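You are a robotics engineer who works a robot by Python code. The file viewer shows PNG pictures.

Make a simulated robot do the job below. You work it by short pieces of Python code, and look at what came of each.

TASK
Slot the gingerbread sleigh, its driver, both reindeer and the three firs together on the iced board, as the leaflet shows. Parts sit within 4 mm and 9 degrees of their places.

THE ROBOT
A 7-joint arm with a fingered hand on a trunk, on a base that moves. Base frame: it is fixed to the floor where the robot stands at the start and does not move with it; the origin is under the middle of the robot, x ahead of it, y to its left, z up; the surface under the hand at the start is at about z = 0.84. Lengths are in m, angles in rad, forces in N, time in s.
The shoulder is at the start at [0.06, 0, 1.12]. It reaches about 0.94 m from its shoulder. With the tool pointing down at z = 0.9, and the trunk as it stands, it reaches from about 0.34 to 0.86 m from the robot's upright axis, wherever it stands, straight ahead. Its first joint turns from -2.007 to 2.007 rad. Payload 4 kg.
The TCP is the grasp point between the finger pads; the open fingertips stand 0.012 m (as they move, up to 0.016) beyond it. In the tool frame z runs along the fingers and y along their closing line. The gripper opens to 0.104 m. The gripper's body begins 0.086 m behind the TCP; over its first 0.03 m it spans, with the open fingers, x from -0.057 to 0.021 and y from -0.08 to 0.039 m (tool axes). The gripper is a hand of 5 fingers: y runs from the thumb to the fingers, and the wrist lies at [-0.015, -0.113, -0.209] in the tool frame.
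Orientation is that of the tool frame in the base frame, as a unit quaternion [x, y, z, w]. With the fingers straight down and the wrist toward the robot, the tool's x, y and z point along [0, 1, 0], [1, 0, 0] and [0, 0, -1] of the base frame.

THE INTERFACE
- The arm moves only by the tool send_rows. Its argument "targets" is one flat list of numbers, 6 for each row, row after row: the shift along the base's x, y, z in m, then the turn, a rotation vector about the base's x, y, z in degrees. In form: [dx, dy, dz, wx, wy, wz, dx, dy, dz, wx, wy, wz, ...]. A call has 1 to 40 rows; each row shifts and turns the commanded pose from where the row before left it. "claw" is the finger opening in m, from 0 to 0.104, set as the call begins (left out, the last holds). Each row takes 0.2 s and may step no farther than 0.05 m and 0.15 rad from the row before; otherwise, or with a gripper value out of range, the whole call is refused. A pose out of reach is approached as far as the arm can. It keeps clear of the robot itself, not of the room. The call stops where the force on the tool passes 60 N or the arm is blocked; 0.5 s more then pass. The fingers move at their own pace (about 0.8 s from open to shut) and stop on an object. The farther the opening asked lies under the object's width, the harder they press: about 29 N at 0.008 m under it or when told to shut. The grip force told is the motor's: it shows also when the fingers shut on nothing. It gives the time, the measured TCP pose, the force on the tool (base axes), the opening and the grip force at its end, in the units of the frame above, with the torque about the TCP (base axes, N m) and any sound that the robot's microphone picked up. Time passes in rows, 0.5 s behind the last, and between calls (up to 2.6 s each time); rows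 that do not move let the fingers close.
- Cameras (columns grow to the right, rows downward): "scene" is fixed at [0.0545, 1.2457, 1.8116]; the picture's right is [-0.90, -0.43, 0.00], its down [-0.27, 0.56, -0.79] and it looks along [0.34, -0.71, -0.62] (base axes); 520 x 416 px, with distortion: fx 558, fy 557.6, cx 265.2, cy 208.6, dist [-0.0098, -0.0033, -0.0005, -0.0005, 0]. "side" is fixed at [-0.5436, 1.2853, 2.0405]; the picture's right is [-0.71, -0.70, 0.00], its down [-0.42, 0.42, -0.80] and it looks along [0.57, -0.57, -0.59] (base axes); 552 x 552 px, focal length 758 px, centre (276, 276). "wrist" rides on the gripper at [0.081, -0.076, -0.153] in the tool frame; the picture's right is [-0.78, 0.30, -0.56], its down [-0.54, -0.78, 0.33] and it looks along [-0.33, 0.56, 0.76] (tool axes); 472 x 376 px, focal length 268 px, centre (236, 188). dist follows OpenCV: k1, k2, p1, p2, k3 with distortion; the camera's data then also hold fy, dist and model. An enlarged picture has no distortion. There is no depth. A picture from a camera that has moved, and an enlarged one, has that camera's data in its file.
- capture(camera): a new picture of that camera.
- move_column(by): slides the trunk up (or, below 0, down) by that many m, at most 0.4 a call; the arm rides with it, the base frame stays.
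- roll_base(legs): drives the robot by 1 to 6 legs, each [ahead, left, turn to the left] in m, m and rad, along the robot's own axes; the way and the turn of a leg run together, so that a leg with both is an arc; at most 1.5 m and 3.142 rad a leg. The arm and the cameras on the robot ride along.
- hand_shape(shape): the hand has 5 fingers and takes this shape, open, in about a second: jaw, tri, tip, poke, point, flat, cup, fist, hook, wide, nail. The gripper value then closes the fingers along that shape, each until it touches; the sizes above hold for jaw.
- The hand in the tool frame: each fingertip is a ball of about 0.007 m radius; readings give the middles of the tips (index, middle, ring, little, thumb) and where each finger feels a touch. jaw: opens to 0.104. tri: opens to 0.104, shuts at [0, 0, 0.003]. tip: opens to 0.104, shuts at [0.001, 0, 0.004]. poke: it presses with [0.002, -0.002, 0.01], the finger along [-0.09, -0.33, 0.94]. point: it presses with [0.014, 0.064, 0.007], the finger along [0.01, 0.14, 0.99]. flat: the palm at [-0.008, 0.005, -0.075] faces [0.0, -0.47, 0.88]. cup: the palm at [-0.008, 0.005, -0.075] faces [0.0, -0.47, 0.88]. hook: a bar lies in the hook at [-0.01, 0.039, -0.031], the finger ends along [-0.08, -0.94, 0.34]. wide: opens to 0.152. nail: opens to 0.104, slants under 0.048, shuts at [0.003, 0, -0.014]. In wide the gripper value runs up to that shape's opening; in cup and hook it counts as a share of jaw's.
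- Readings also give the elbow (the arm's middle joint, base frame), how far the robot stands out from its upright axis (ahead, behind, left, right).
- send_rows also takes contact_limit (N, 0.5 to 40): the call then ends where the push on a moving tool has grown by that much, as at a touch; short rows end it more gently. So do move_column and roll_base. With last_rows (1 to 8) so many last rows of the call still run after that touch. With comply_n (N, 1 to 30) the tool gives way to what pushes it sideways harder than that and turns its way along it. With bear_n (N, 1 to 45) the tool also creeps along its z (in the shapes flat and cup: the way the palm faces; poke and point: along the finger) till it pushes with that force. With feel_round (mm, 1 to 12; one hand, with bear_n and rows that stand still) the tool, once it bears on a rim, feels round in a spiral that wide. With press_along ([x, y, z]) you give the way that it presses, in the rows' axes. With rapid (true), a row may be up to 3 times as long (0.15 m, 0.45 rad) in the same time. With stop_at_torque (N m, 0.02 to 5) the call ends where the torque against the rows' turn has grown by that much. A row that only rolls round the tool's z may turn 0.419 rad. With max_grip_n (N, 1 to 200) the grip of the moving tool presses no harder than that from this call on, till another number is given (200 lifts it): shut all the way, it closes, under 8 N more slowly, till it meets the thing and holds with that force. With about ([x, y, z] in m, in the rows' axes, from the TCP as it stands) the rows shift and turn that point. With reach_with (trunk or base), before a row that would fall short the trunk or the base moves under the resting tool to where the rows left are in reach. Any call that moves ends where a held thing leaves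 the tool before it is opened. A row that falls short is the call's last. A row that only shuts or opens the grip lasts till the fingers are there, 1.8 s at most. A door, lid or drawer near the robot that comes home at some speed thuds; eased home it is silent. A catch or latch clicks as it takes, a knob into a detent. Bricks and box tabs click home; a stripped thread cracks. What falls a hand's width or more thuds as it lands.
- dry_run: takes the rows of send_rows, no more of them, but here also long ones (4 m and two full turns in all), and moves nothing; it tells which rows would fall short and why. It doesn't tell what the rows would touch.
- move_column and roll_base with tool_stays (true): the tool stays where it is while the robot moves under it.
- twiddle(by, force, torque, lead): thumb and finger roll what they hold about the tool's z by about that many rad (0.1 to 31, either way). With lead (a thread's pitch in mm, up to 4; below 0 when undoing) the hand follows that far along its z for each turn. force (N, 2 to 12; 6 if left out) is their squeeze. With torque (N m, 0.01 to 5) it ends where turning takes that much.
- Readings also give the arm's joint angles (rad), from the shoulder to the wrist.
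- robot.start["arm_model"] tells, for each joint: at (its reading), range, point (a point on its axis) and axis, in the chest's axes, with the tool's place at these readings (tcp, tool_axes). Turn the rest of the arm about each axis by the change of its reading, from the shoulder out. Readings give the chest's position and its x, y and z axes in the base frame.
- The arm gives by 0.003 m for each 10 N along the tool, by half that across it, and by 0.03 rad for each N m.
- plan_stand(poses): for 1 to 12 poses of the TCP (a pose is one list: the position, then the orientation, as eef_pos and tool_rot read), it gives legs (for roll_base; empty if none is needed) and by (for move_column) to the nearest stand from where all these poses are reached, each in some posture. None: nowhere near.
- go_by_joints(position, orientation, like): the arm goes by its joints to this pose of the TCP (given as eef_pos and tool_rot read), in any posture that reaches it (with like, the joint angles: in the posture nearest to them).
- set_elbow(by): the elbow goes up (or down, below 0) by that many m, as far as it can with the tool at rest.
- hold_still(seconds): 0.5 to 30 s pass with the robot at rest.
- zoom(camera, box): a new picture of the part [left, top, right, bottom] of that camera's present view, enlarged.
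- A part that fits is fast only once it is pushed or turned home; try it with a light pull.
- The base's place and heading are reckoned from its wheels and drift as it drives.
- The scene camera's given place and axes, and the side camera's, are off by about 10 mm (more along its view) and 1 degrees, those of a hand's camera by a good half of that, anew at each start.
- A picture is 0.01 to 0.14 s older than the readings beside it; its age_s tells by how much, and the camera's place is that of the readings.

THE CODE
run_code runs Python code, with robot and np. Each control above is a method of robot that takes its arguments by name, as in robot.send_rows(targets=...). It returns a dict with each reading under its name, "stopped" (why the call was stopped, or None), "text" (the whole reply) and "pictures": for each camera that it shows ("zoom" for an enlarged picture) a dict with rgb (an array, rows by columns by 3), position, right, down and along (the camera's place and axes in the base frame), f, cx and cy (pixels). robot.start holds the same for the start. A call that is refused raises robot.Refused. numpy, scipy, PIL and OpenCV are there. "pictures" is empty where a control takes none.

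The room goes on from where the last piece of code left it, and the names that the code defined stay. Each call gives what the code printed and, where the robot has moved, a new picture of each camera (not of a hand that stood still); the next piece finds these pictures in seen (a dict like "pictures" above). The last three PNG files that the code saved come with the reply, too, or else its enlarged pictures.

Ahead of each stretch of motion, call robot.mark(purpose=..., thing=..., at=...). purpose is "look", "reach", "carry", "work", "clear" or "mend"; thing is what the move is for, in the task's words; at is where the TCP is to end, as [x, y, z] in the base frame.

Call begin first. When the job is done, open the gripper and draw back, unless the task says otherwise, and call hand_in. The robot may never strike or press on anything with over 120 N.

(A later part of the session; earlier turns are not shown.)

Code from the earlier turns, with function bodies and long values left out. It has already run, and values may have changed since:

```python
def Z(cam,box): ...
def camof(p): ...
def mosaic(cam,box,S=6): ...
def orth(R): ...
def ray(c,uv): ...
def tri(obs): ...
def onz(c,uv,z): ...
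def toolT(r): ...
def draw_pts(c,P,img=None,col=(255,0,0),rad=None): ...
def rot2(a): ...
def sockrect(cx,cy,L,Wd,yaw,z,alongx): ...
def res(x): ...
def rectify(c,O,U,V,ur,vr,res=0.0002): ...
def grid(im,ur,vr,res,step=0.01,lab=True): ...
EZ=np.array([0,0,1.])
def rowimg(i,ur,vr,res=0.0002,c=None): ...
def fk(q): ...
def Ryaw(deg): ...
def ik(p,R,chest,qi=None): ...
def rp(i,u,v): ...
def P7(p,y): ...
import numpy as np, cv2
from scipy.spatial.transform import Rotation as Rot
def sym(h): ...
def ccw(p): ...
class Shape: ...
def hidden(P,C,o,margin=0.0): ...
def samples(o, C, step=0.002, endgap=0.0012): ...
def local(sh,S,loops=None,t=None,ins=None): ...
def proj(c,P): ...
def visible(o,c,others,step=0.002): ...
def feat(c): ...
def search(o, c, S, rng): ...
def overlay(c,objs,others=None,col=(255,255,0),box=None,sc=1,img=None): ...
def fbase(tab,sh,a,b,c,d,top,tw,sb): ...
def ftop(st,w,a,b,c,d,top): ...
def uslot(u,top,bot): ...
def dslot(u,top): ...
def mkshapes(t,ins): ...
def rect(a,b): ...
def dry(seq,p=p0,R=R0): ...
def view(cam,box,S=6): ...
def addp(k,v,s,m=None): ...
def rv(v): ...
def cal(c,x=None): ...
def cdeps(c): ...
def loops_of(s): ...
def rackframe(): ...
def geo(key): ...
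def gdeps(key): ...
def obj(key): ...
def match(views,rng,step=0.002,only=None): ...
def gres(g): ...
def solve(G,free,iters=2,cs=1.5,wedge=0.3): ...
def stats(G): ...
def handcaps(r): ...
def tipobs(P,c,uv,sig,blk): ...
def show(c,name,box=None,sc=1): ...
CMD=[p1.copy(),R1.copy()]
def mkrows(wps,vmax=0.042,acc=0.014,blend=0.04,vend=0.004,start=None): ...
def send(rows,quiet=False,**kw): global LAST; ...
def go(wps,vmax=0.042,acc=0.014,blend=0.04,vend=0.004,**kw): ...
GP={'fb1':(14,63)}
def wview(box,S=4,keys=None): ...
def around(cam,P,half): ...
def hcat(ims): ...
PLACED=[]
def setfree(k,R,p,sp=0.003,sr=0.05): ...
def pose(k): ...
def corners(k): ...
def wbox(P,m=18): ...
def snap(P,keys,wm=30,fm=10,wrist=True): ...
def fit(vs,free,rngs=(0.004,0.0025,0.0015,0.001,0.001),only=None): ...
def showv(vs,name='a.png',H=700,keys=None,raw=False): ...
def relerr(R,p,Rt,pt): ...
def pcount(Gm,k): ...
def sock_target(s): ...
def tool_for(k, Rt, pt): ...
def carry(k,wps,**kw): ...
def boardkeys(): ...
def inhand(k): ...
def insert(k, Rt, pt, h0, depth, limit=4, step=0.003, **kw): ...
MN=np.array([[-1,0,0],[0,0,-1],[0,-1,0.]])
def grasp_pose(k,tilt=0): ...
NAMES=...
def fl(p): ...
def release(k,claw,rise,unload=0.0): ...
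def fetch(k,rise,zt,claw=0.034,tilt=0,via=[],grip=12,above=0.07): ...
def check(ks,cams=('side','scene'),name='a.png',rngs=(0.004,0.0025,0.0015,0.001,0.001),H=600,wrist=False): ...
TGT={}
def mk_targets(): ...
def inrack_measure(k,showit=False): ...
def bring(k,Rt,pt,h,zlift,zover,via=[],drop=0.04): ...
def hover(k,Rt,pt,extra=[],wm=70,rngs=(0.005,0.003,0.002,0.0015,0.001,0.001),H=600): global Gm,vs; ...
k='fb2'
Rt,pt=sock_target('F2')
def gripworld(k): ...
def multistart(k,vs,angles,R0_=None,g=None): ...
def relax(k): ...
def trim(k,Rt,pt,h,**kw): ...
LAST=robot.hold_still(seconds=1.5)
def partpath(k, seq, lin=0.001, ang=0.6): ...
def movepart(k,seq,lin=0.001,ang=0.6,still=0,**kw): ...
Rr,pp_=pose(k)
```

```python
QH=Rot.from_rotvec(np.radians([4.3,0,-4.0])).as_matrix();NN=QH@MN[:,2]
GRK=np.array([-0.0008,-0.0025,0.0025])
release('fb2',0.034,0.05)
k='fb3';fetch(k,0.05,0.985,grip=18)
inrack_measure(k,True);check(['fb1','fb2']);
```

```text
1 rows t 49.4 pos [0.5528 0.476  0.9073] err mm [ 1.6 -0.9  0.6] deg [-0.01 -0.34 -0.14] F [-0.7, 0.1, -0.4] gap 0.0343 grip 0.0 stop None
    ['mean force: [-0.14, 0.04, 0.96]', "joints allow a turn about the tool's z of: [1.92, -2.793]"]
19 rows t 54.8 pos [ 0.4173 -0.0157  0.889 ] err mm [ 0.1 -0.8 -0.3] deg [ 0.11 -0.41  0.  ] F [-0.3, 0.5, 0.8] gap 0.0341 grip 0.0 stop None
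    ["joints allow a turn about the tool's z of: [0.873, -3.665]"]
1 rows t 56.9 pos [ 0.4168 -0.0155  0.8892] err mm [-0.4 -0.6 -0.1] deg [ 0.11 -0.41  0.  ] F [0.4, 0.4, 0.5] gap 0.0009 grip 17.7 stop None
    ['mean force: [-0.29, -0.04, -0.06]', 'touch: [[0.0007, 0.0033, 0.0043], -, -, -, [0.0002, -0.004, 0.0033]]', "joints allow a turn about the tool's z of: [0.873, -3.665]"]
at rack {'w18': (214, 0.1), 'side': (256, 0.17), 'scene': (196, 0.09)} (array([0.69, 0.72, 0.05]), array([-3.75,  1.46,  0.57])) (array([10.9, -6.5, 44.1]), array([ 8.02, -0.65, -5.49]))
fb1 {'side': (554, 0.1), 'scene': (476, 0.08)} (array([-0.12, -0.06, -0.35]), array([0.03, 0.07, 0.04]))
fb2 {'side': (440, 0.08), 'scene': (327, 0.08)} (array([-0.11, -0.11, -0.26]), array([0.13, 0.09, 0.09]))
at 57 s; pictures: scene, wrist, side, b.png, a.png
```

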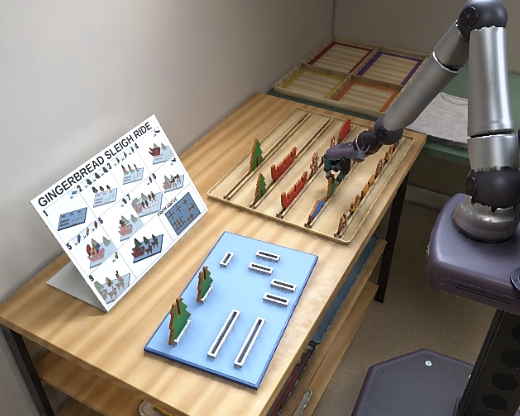

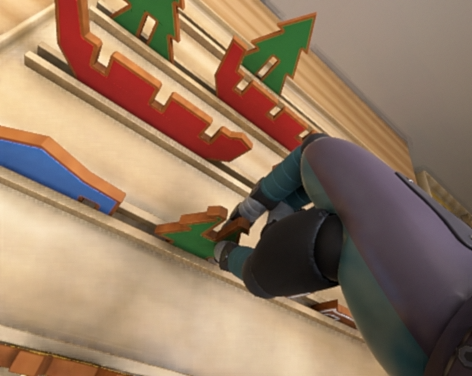

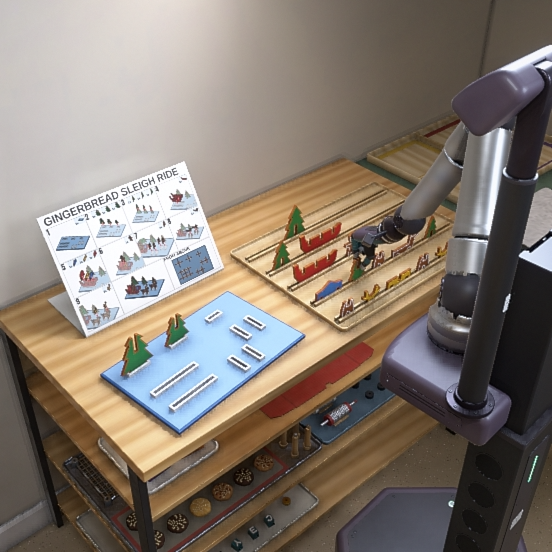

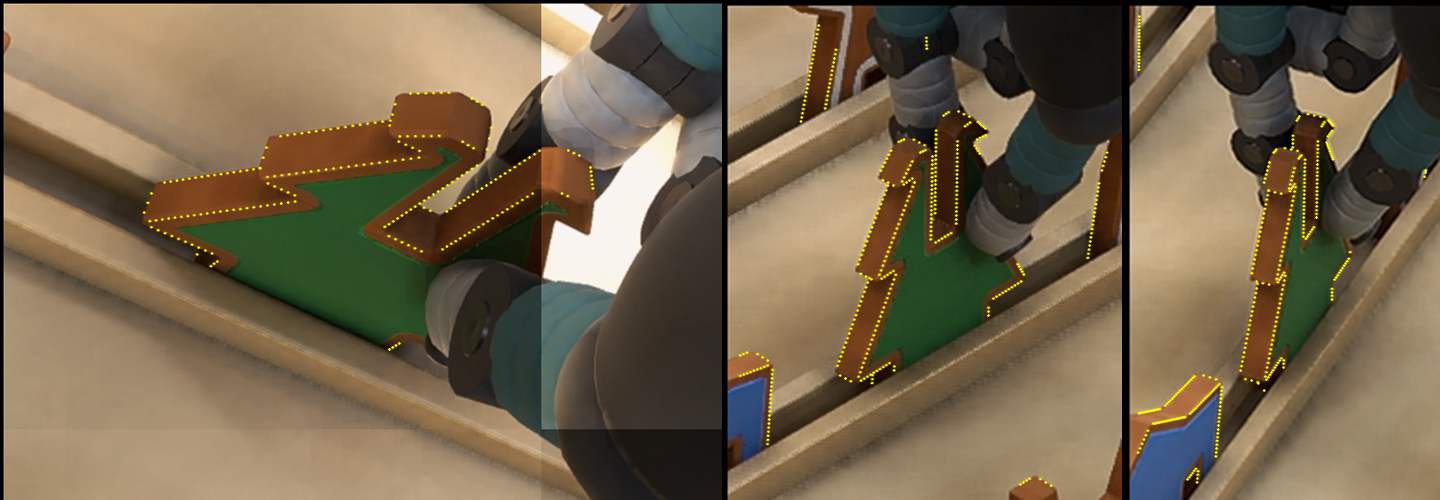

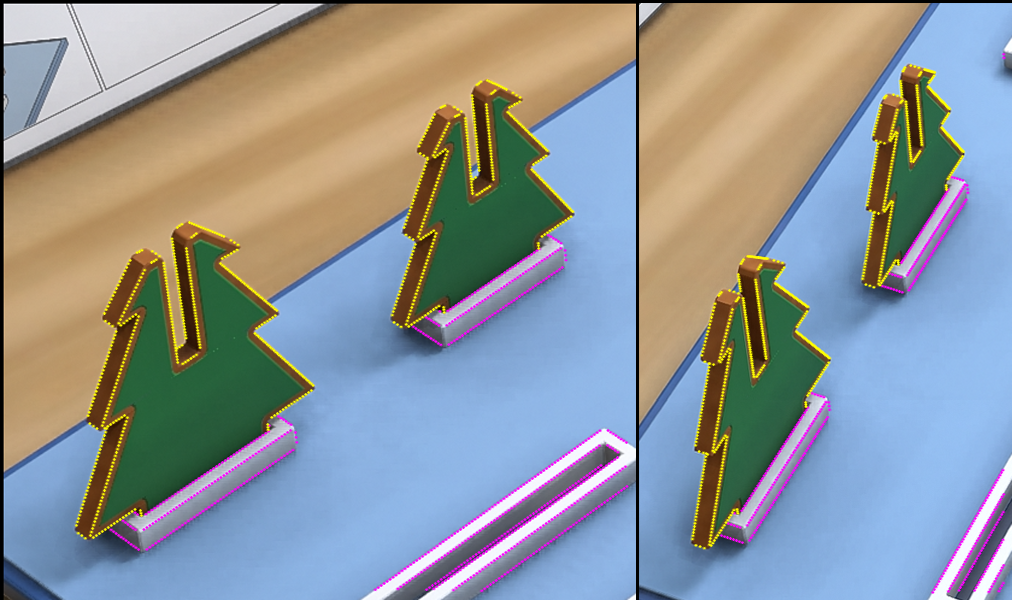

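```python
GRK=np.array([-0.0005,-0.0005,0.0025]);EB=np.array([0.0,0,0.0015])
relax(k)
Rt,pt=sock_target('F3')
bring(k,Rt,pt,0.006,0.10,0.07)
hover(k,Rt,pt)
```

```text
16 rows t 61.6 pos [0.5571 0.3589 0.9109] err mm [ 0.6 -1.  -0.3] deg [-0.04 -0.43 -0.27] F [0.3, -0.2, 0.0] gap 0.0008 grip 17.7 stop None
    ['touch: [[0.0012, 0.0038, 0.0033], -, -, -, [0.0, -0.0043, 0.003]]', "joints allow a turn about the tool's z of: [2.793, -3.665]"]
fb3 {'w19': (281, 0.08), 'side': (309, 0.14), 'scene': (221, 0.12)} ERR (array([0.27, 4.51, 2.29]), array([-2.96,  1.87,  0.51])) sd [0.09 0.11 0.13 0.1  0.08 0.12] view [-0.3  0.3 -0.6  0.2  1.1  0.5] inhand (array([11.4, -5.4, 44.3]), array([ 7.23, -1.11, -5.9 ]))
at 62 s; pictures: scene, wrist, side, a.png
```

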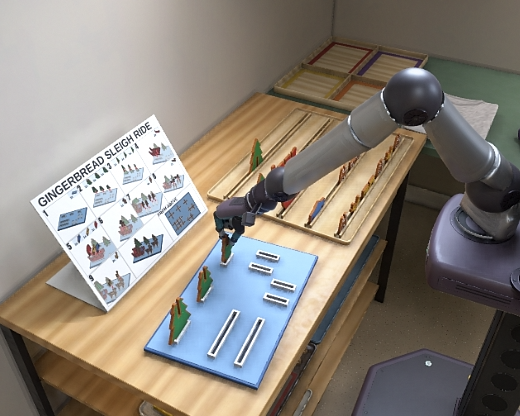

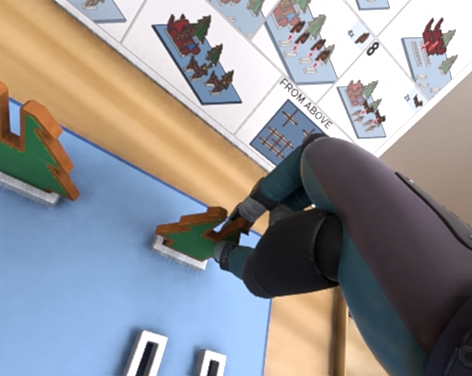

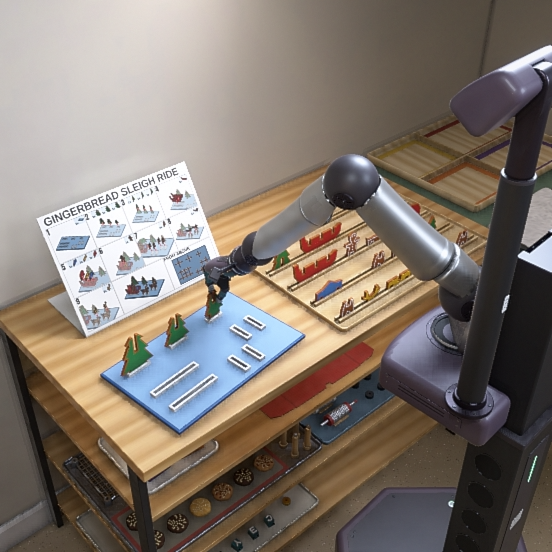

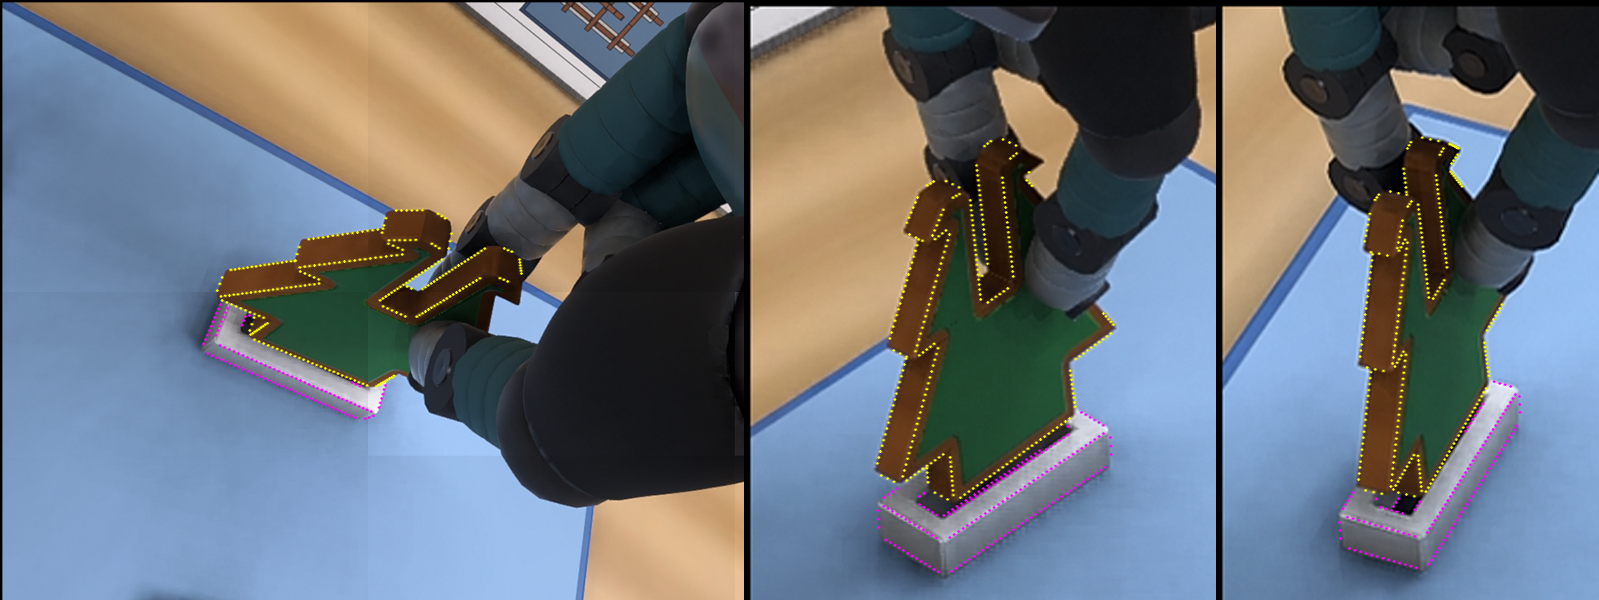

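```python
movepart(k,[(Rt,pt+[0,0,0.003]),(Rt,pt+[0,0,0.0016])],lin=0.0012,ang=0.9)
hover(k,Rt,pt)
```

```text
6 rows t 63.2 pos [0.5566 0.3591 0.9085] err mm [ 0.5 -0.7  0.3] deg [-0.02 -0.27 -0.09] F [-0.9, 0.5, -1.1] gap 0.0011 grip 18.3 stop None
    ['touch: [[0.0007, 0.0036, 0.0039], -, -, -, [-0.0002, -0.0039, 0.0031]]', "joints allow a turn about the tool's z of: [2.967, -3.84]"]
fb3 {'w20': (282, 0.09), 'side': (306, 0.15), 'scene': (214, 0.12)} ERR (array([-0.16,  1.81,  0.42]), array([-0.67, -0.95, -0.27])) sd [0.09 0.11 0.13 0.1  0.08 0.12] view [-0.9  0.9 -0.5  0.4  2.4  0.4] inhand (array([11.5, -5.8, 44. ]), array([ 7.9 , -0.94, -4.93]))
at 63 s; pictures: scene, wrist, side, a.png
```

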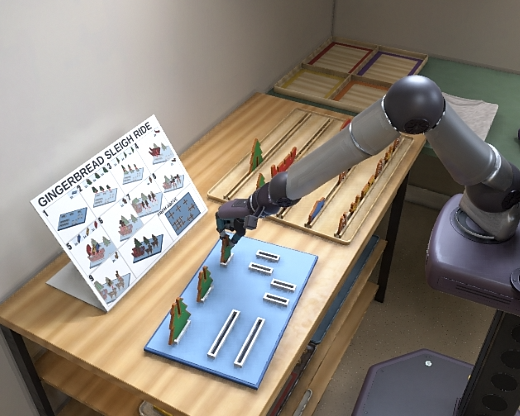

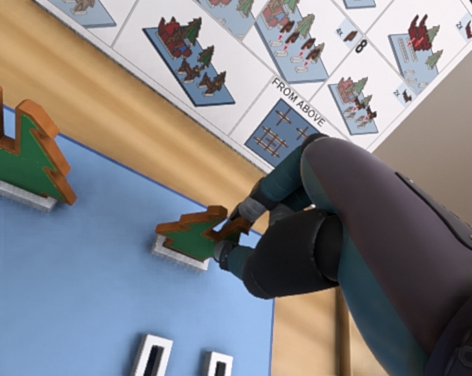

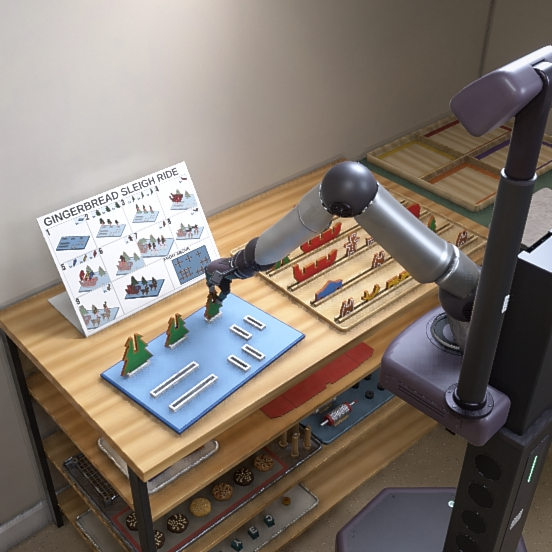

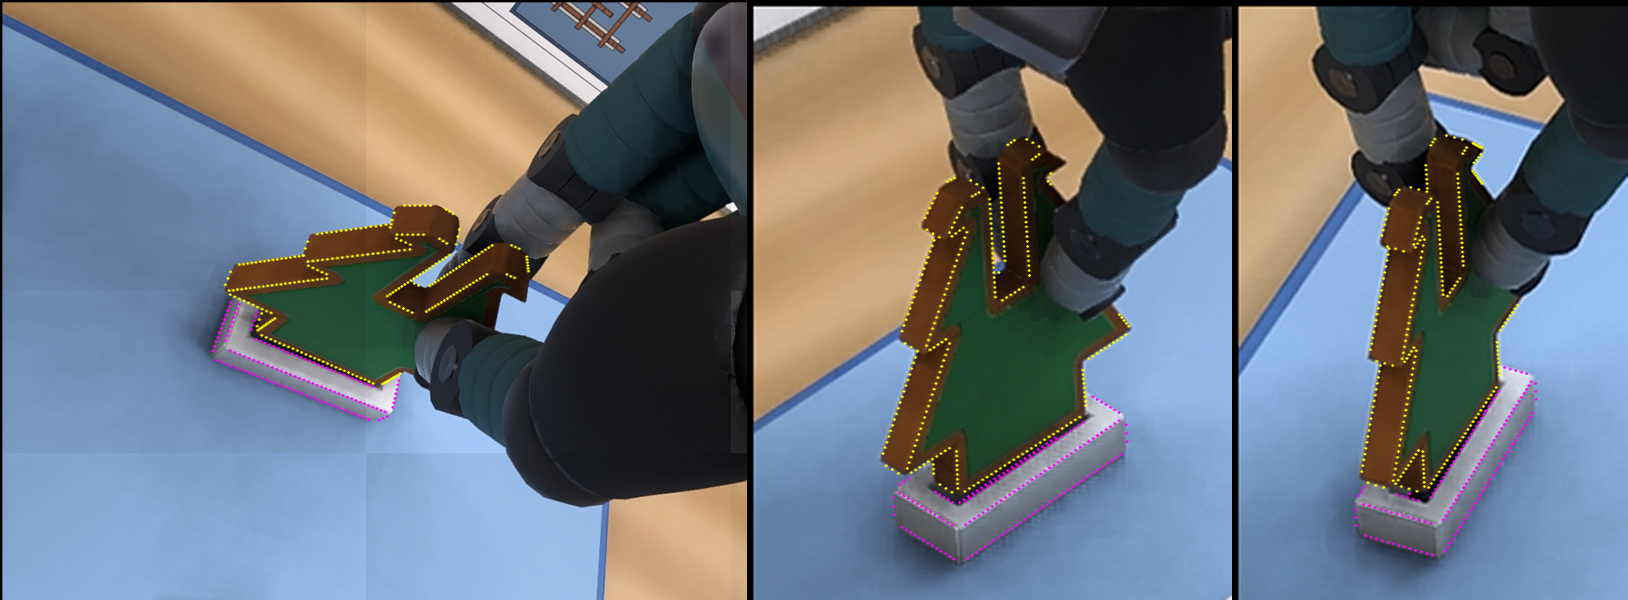

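```python
def seat(k,Rt,pt,h0,depth,limit=2.5,slow=0.003,over=0.0012,lin=0.0008,fast=0.002,**kw):
    return movepart(k,[(Rt,pt+[0,0,h0],0.0006),(Rt,pt-[0,0,slow],lin),(Rt,pt-[0,0,depth+over],fast)],ang=0.7,contact_limit=limit,**kw)
seat(k,Rt,pt,0.0014,0.009)
hover(k,*TGT[k])
```

```text
12 rows t 66.1 pos [0.5578 0.3594 0.8976] err mm [ 1.6 -0.4  1.4] deg [-0.09 -0.48 -0.42] F [0.9, -0.3, 2.1] gap 0.0011 grip 17.5 stop None
    ['touch: [[0.0008, 0.0024, 0.0044], -, -, -, [0.0, -0.0038, 0.0025]]', "joints allow a turn about the tool's z of: [2.967, -3.84]"]
fb3 {'w21': (221, 0.08), 'side': (229, 0.14), 'scene': (169, 0.11)} ERR (array([ 0.08, -0.26, -0.81]), array([ 0.49, -0.29,  0.19])) sd [0.14 0.15 0.15 0.14 0.12 0.15] view [ 0.4 -0.5 -0.6 -0.3  0.3  0.1] inhand (array([11.5, -4.8, 43.2]), array([ 7.4 , -1.13, -4.66]))
at 66 s; pictures: scene, wrist, side, a.png
```

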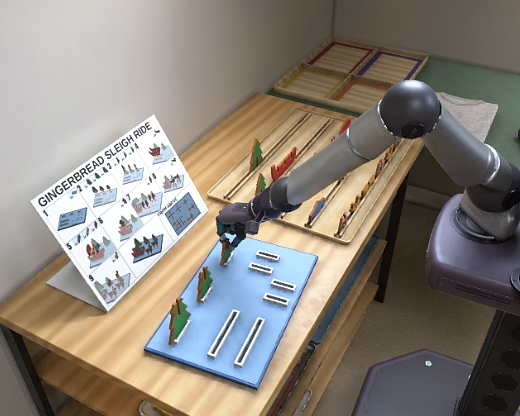

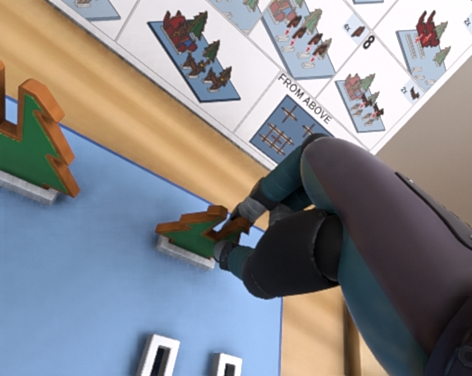

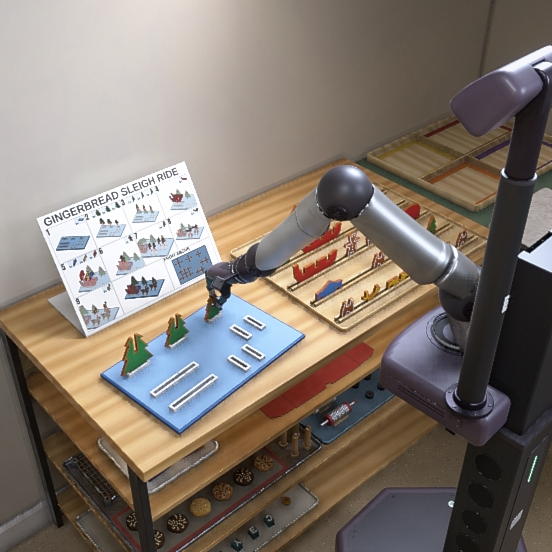

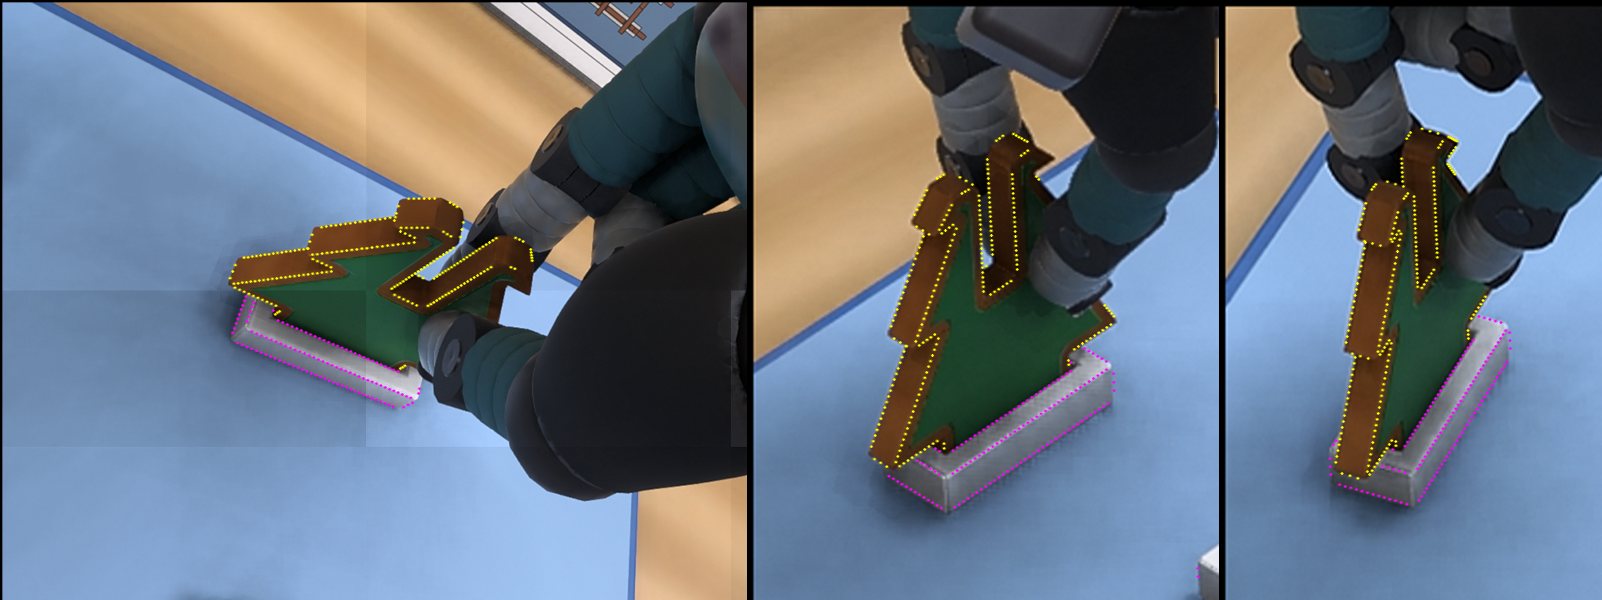

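```python
GP.update(ft1=(0,97.3),ft2=(0,79.3),ft3=(0,63.2))
QH=Rot.from_rotvec(np.radians([4.3,0,-4.3])).as_matrix();NN=QH@MN[:,2]
def dryp(seq):
    p,R=CMD;t=[]
    for P,Rn in seq: t+=list(np.array(P)-p)+list(np.degrees(Rot.from_matrix(Rn@R.T).as_rotvec()));p=np.array(P);R=Rn
    return robot.dry_run(targets=[float(a) for a in t])['text']
RY90=rv([0,np.pi/2,0])
def cross_target(base,u,v):
    R,p=pose(base);x=np.r_[R[:2,0],0];x/=np.linalg.norm(x);Rb=np.c_[x,EZ,np.cross(x,EZ)];return Rb@RY90,p+R@np.array([u,v,0])/1000
Rt_,pt_=cross_target('fb1',0,110);tR=Rt_@MN.T@QH.T;gp,gR=grasp_pose('ft1')
print(dryp([(gp,gR),(gp+[0,0,0.13],gR),(pt_+[0,0,0.12],tR),(pt_+[0,0,0.1],tR),(pt_,tR)]))
release('fb3',0.034,0.04)
k='ft1';fetch(k,0.04,1.0,grip=15,above=0.06)
inrack_measure(k,True);check(['fb3']);
```

```text
every row is in reach
fingertips at the last pose, as now bent (base frame): [[0.544, 0.619, 0.96], [0.553, 0.605, 1.021], [0.57, 0.602, 1.028], [0.582, 0.6, 1.033], [0.544, 0.603, 0.961]]
1 rows t 67.7 pos [0.557  0.3597 0.8958] err mm [ 0.8 -0.1 -0.4] deg [-0.09 -0.48 -0.42] F [-0.5, 0.3, -0.1] gap 0.0354 grip 0.0 stop None
    ['mean force: [-0.22, -0.04, 0.53]', "joints allow a turn about the tool's z of: [2.967, -3.84]"]
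16 rows t 72.0 pos [ 0.6705 -0.0351  0.9439] err mm [ 0.8 -1.  -0. ] deg [ 0.11 -0.58 -0.27] F [0.5, -0.3, -0.1] gap 0.0354 grip 0.0 stop None
    ["joints allow a turn about the tool's z of: [1.92, -1.396]"]
1 rows t 74.3 pos [ 0.6707 -0.0354  0.9436] err mm [ 1.  -1.3 -0.3] deg [ 0.11 -0.58 -0.27] F [0.7, 0.1, 0.0] gap 0.0034 grip 15.2 stop None
    ['mean force: [-0.05, -0.08, 0.26]', 'touch: [[0.0012, 0.0008, 0.0032], -, -, -, [-0.0005, -0.0063, 0.0033]]', "joints allow a turn about the tool's z of: [1.92, -1.396]"]
at rack {'w22': (350, 0.08), 'side': (416, 0.07), 'scene': (322, 0.05)} (array([0.86, 0.62, 0.04]), array([-0.3 ,  0.73,  0.57])) (array([-1.6, -7.7, 98.9]), array([ 4.58, -0.55, -5.06]))
fb3 {'side': (331, 0.15), 'scene': (240, 0.09)} (array([-0.04, -0.19, -0.71]), array([ 0.33, -0.25,  0.14]))
at 74 s; pictures: scene, wrist, side, b.png, a.png
```

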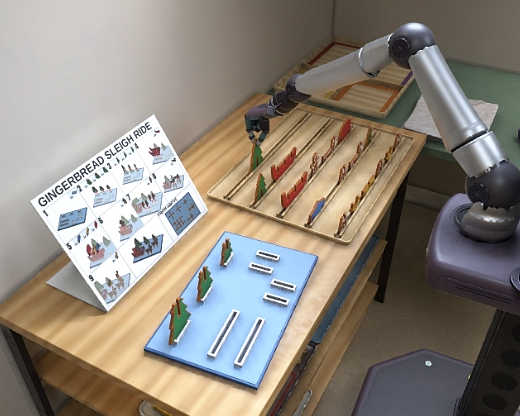

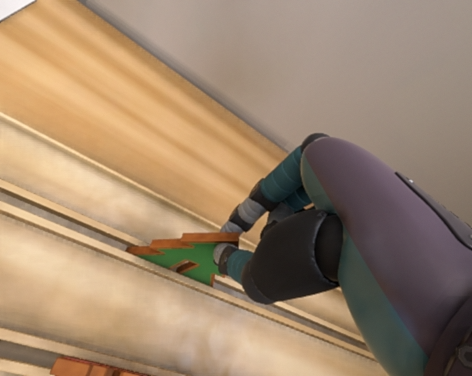

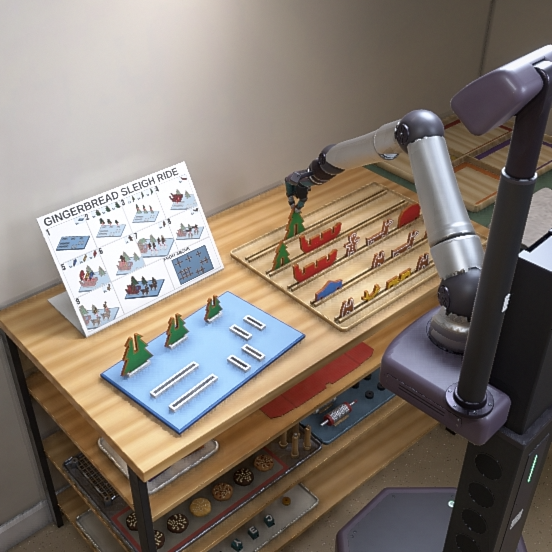

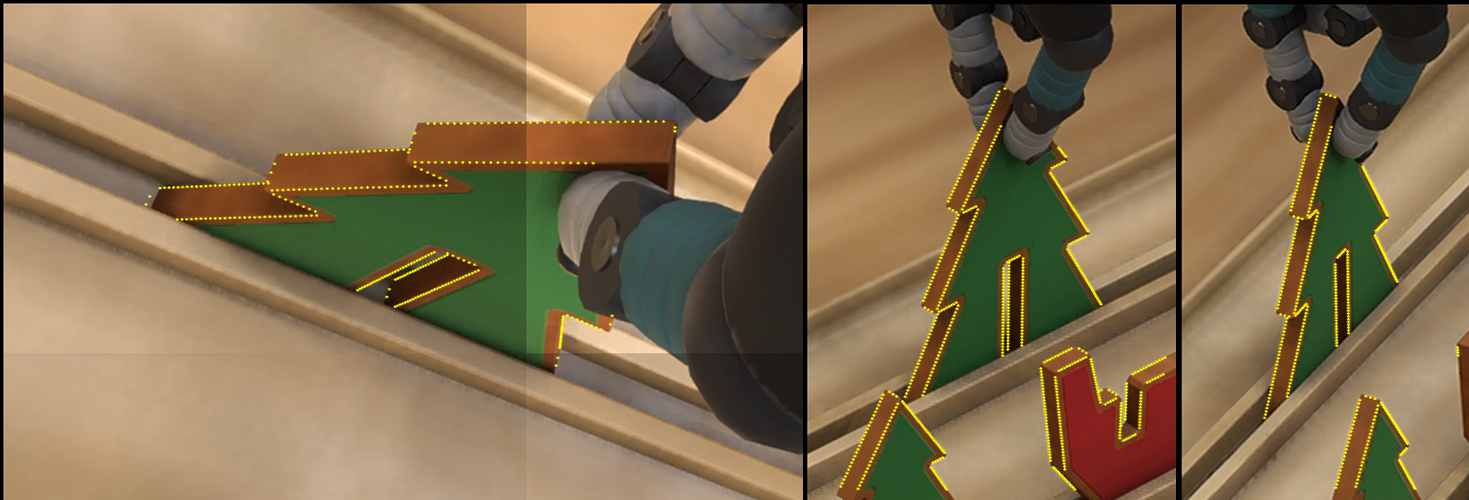

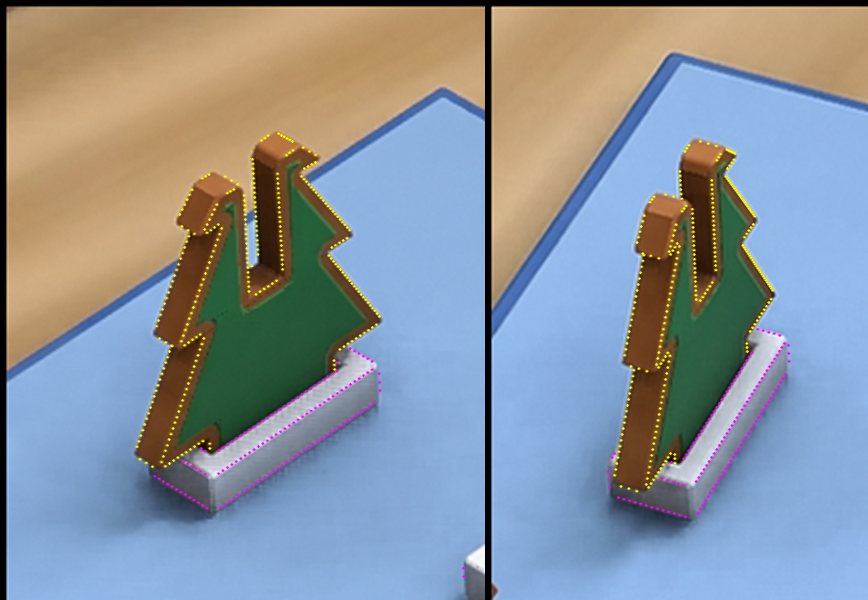

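```python
for j,b,v in (('ft1','fb1',10.3),('ft2','fb2',10.4),('ft3','fb3',10.7)): TGT[j]=(TGT[b][0]@RY90,TGT[b][1]+[0,0,v/1000])
Rt,pt=cross_target('fb1',0,100.3)
bring(k,Rt,pt,0.006,0.135,0.022)
hover(k,Rt,pt,extra=['fb1'],rngs=(0.007,0.005,0.003,0.002,0.001,0.001));print(LAST['joint angles'],LAST['elbow'])
```

```text
23 rows t 80.1 pos [0.5449 0.6134 1.0565] err mm [ 0.3  0.1 -0.5] deg [ 0.48  0.12 -0.19] F [0.0, 0.8, -0.6] gap 0.0024 grip 14.9 stop None
    ['touch: [[0.0011, 0.0012, 0.0038], -, -, -, [0.0014, -0.005, 0.0025]]', "joints allow a turn about the tool's z of: [2.443, -0.349]"]
ft1 {'w23': (403, 0.09), 'side': (563, 0.14), 'scene': (591, 0.11)} ERR (array([0.46, 4.13, 1.17]), array([ 0.61, -2.06, -0.27])) sd [0.05 0.05 0.07 0.03 0.04 0.05] view [ 1.1 -1.5 -1.7 -2.3 -1.  -1. ] inhand (array([ -1.1, -10. ,  98.8]), array([ 3.97, -0.33, -2.99]))
    fb1 {'w23': (204, 0.06), 'side': (466, 0.12), 'scene': (412, 0.08)} (array([-0.25,  0.1 , -0.2 ]), array([0.01, 0.02, 0.03]))
[-0.229, 1.052, 0.782, 0.81, -0.059, 0.99, -0.981] [0.3055, 0.2401, 1.2935]
at 80 s; pictures: scene, wrist, side, a.png
```

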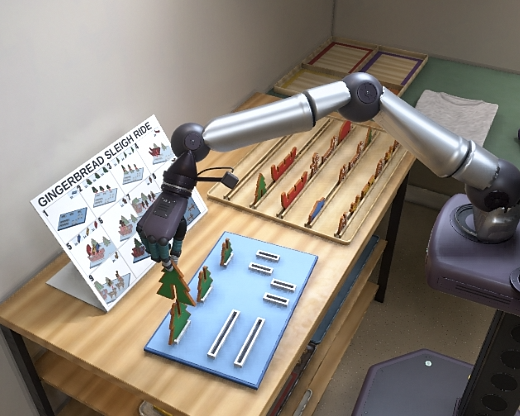

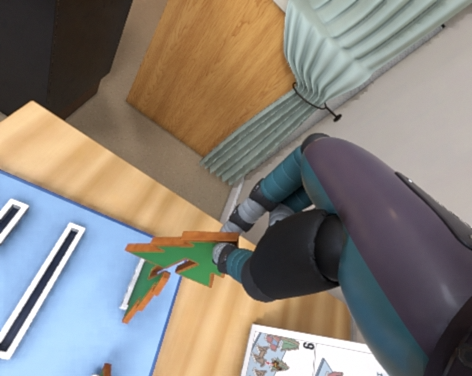

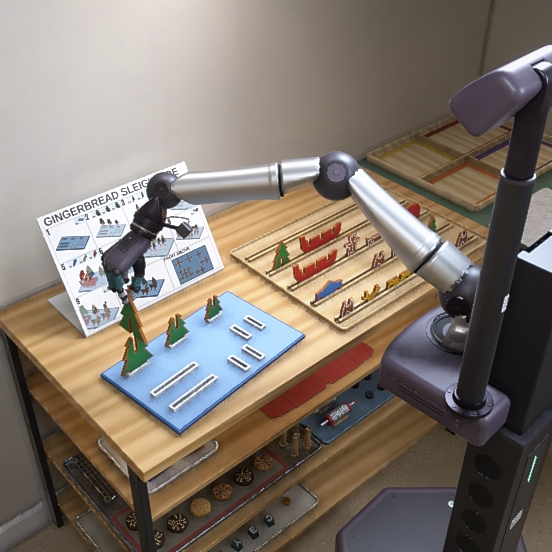

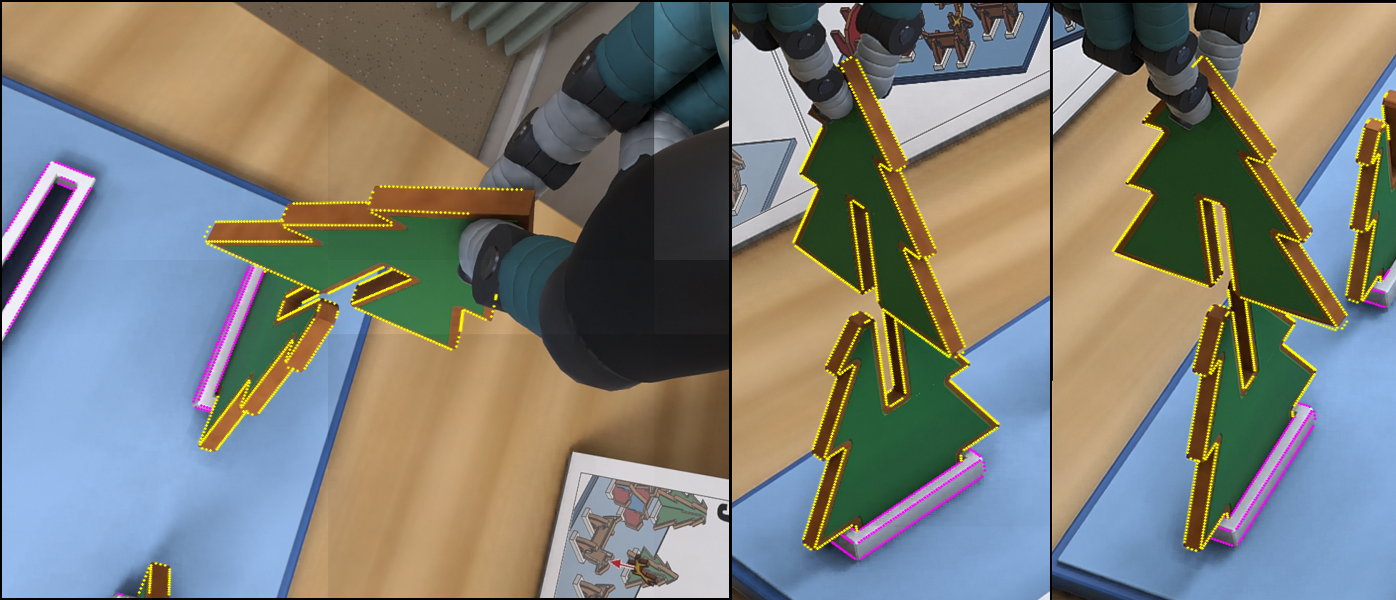

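```python
Rt,pt=cross_target('fb1',0,100.3);Rc_,pc_=cross_target('fb1',0,55.5)
movepart(k,[(Rt,pt+[0,0,0.001],0.0012),(Rt,pt-[0,0,0.004],0.0025),(Rc_,pc_+[0,0,0.007],0.005),(Rc_,pc_+[0,0,0.003],0.002)],ang=0.8,contact_limit=3)
hover(k,Rc_,pc_,extra=['fb1'])
```

```text
14 rows t 83.6 pos [0.5434 0.6145 1.0117] err mm [ 0.  -1.   0.5] deg [ 0.51  0.37 -0.47] F [0.7, -1.2, -0.4] gap 0.0024 grip 14.9 stop None
    ['touch: [[0.0011, 0.0008, 0.0037], -, -, -, [0.0009, -0.0061, 0.0025]]', "joints allow a turn about the tool's z of: [2.443, -0.349]"]
ft1 {'w24': (336, 0.08), 'side': (479, 0.13), 'scene': (501, 0.11)} ERR (array([-0.99,  3.36,  0.07]), array([ 0.07, -0.17, -0.24])) sd [0.05 0.05 0.07 0.04 0.05 0.05] view [ 0.7 -1.3 -1.1 -2.7 -0.6  0.6] inhand (array([ -0.1, -10.1,  98.4]), array([ 3.91, -0.1 , -2.81]))
    fb1 {'w24': (210, 0.05), 'side': (370, 0.14), 'scene': (263, 0.06)} (array([-0.31,  0.23, -0.12]), array([0.05, 0.01, 0.07]))
at 84 s; pictures: scene, wrist, side, a.png
```

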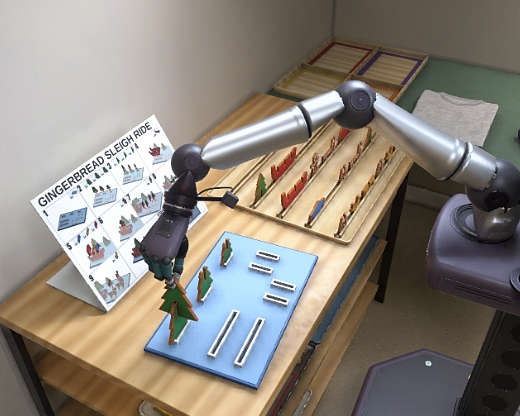

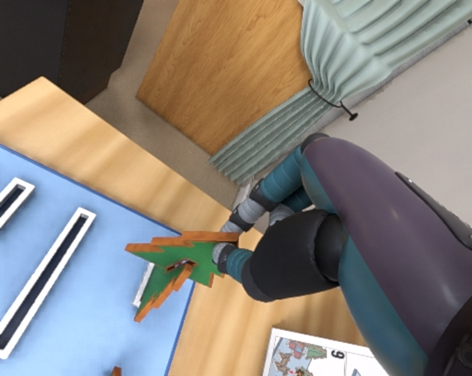

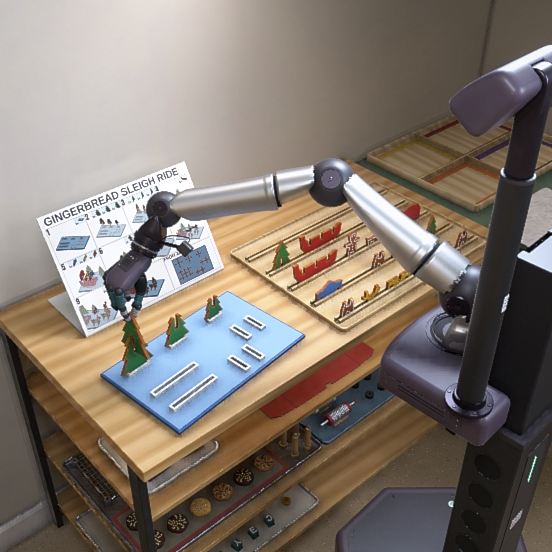

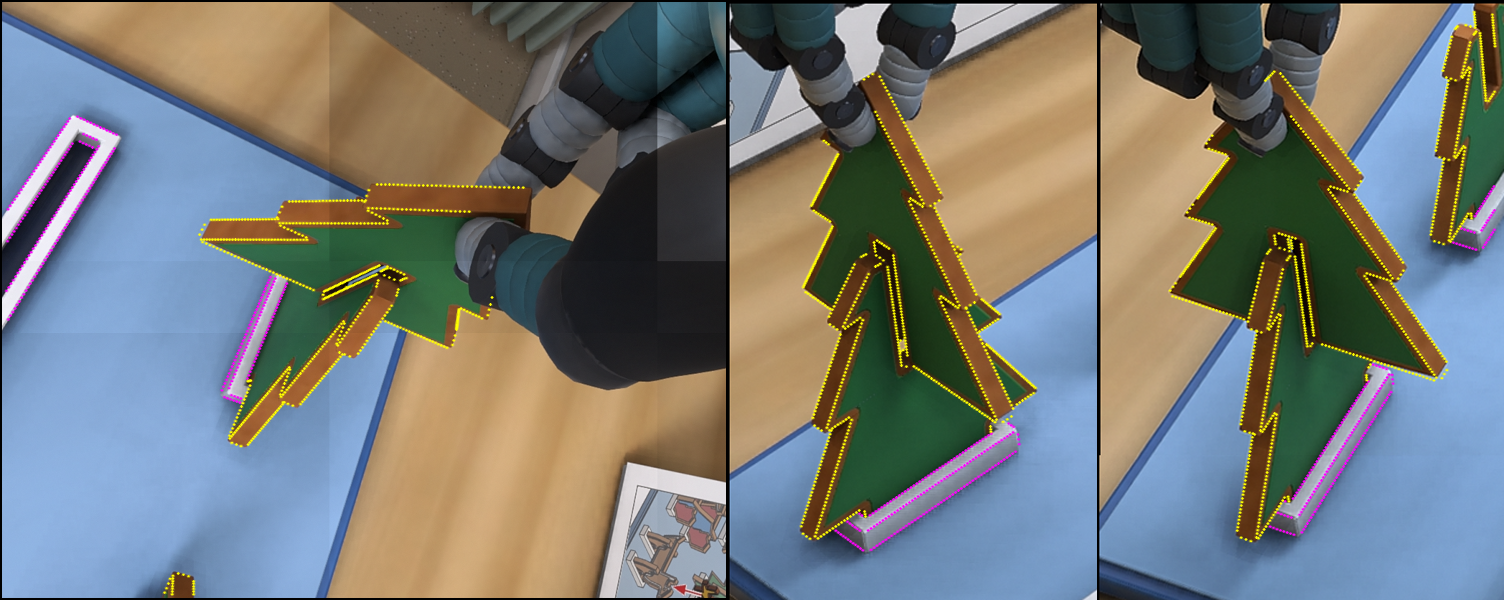

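```python
Rc_,pc_=cross_target('fb1',0,55.5);Rs_,ps_=cross_target('fb1',0,10.3)
movepart(k,[(Rc_,pc_+[0,0,0.0015],0.0008),(Rc_,pc_-[0,0,0.003],0.0012),(Rs_,ps_+[0,0,0.006],0.0045),(Rs_,ps_+[0,0,0.001],0.0017)],contact_limit=3)
hover(k,Rs_,ps_,extra=['fb1'])
```

```text
19 rows t 88.1 pos [0.5439 0.6144 0.9673] err mm [ 0.1 -1.4  3.6] deg [ 0.45  0.15 -0.2 ] F [0.2, 0.3, 0.2] gap 0.0025 grip 15.3 stop stopped in row 19: the force on the tool changed by as much as was asked; the commanded pose now lies on the row's line, as far along as the tool got
    ['touch: [[0.0007, 0.0027, 0.0036], -, -, -, [0.0008, -0.0062, 0.004]]', "joints allow a turn about the tool's z of: [2.443, -0.524]", "stopped in row 19: the force on the tool changed by as much as was asked; the commanded pose now lies on the row's line, as far along as the tool got"]
ft1 {'w25': (329, 0.09), 'side': (352, 0.11), 'scene': (467, 0.09)} ERR (array([0.38, 4.36, 0.97]), array([-0.83,  0.67,  0.26])) sd [0.05 0.05 0.07 0.04 0.05 0.07] view [ 0.6 -1.  -0.5  0.3  0.5 -0.9] inhand (array([ -0.7, -10.5,  98.6]), array([ 5.19, -0.48, -3.69]))
    fb1 {'w25': (322, 0.06), 'side': (442, 0.14), 'scene': (277, 0.12)} (array([-0.59,  0.17, -0.26]), array([ 0.18, -0.01, -0.06]))
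at 88 s; pictures: scene, wrist, side, a.png
```

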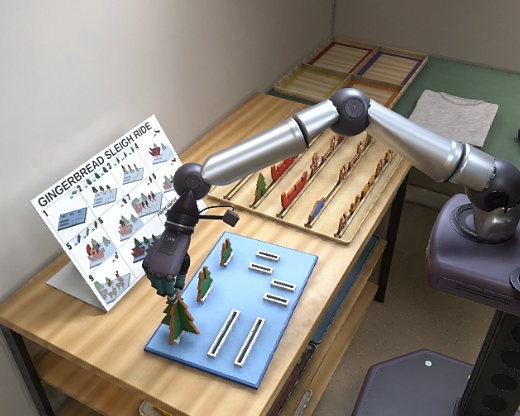

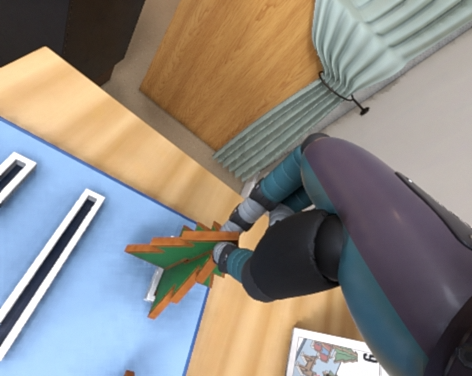

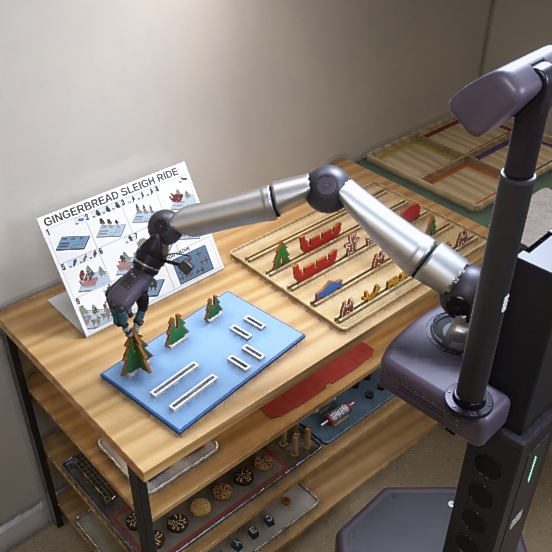

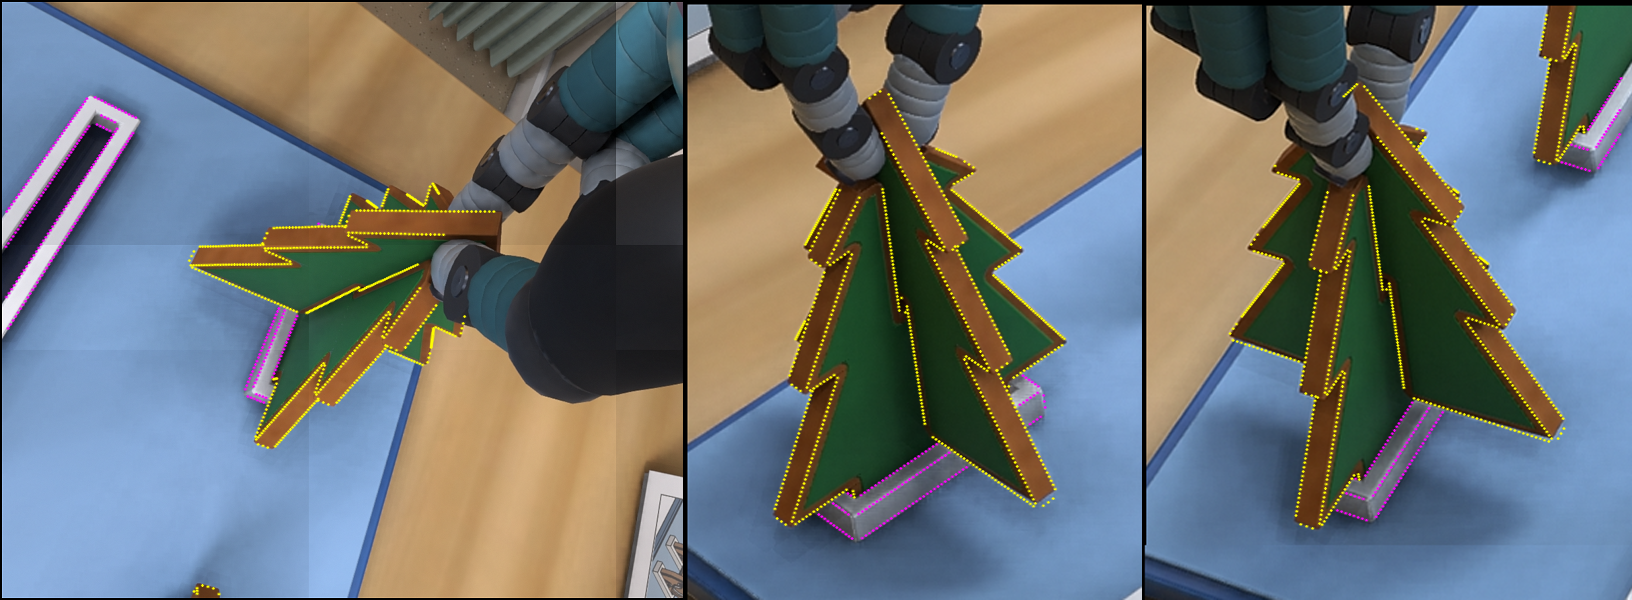

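```python
def release(k,claw,rise,lift=0.0):
    robot.mark(purpose='clear',thing=NAMES[k],at=fl(CMD[0]+[0,0,rise]))
    r=send([[0,0,lift,0,0,0]],claw=claw)
    if k not in PLACED: PLACED.append(k)
    return r
release('ft1',0.03,0.03,lift=0.001)
setfree('ft1',*TGT['ft1'])
check(['ft1','fb1'],wrist=True);
```

```text
1 rows t 88.8 pos [0.5446 0.6145 0.9683] err mm [0.7 0.1 0. ] deg [0. 0. 0.] F [0.1, 0.1, 0.4] gap 0.0136 grip 0.0 stop None
    ["joints allow a turn about the tool's z of: [2.443, -0.524]"]
ft1 {'w26': (319, 0.09), 'side': (362, 0.12), 'scene': (478, 0.1)} (array([0.61, 0.95, 0.03]), array([-0.06,  1.58,  0.03]))
fb1 {'w26': (335, 0.06), 'side': (442, 0.13), 'scene': (295, 0.11)} (array([-0.19,  0.2 , -0.24]), array([ 0.06,  0.54, -0.04]))
at 89 s; pictures: scene, wrist, side, a.png
```

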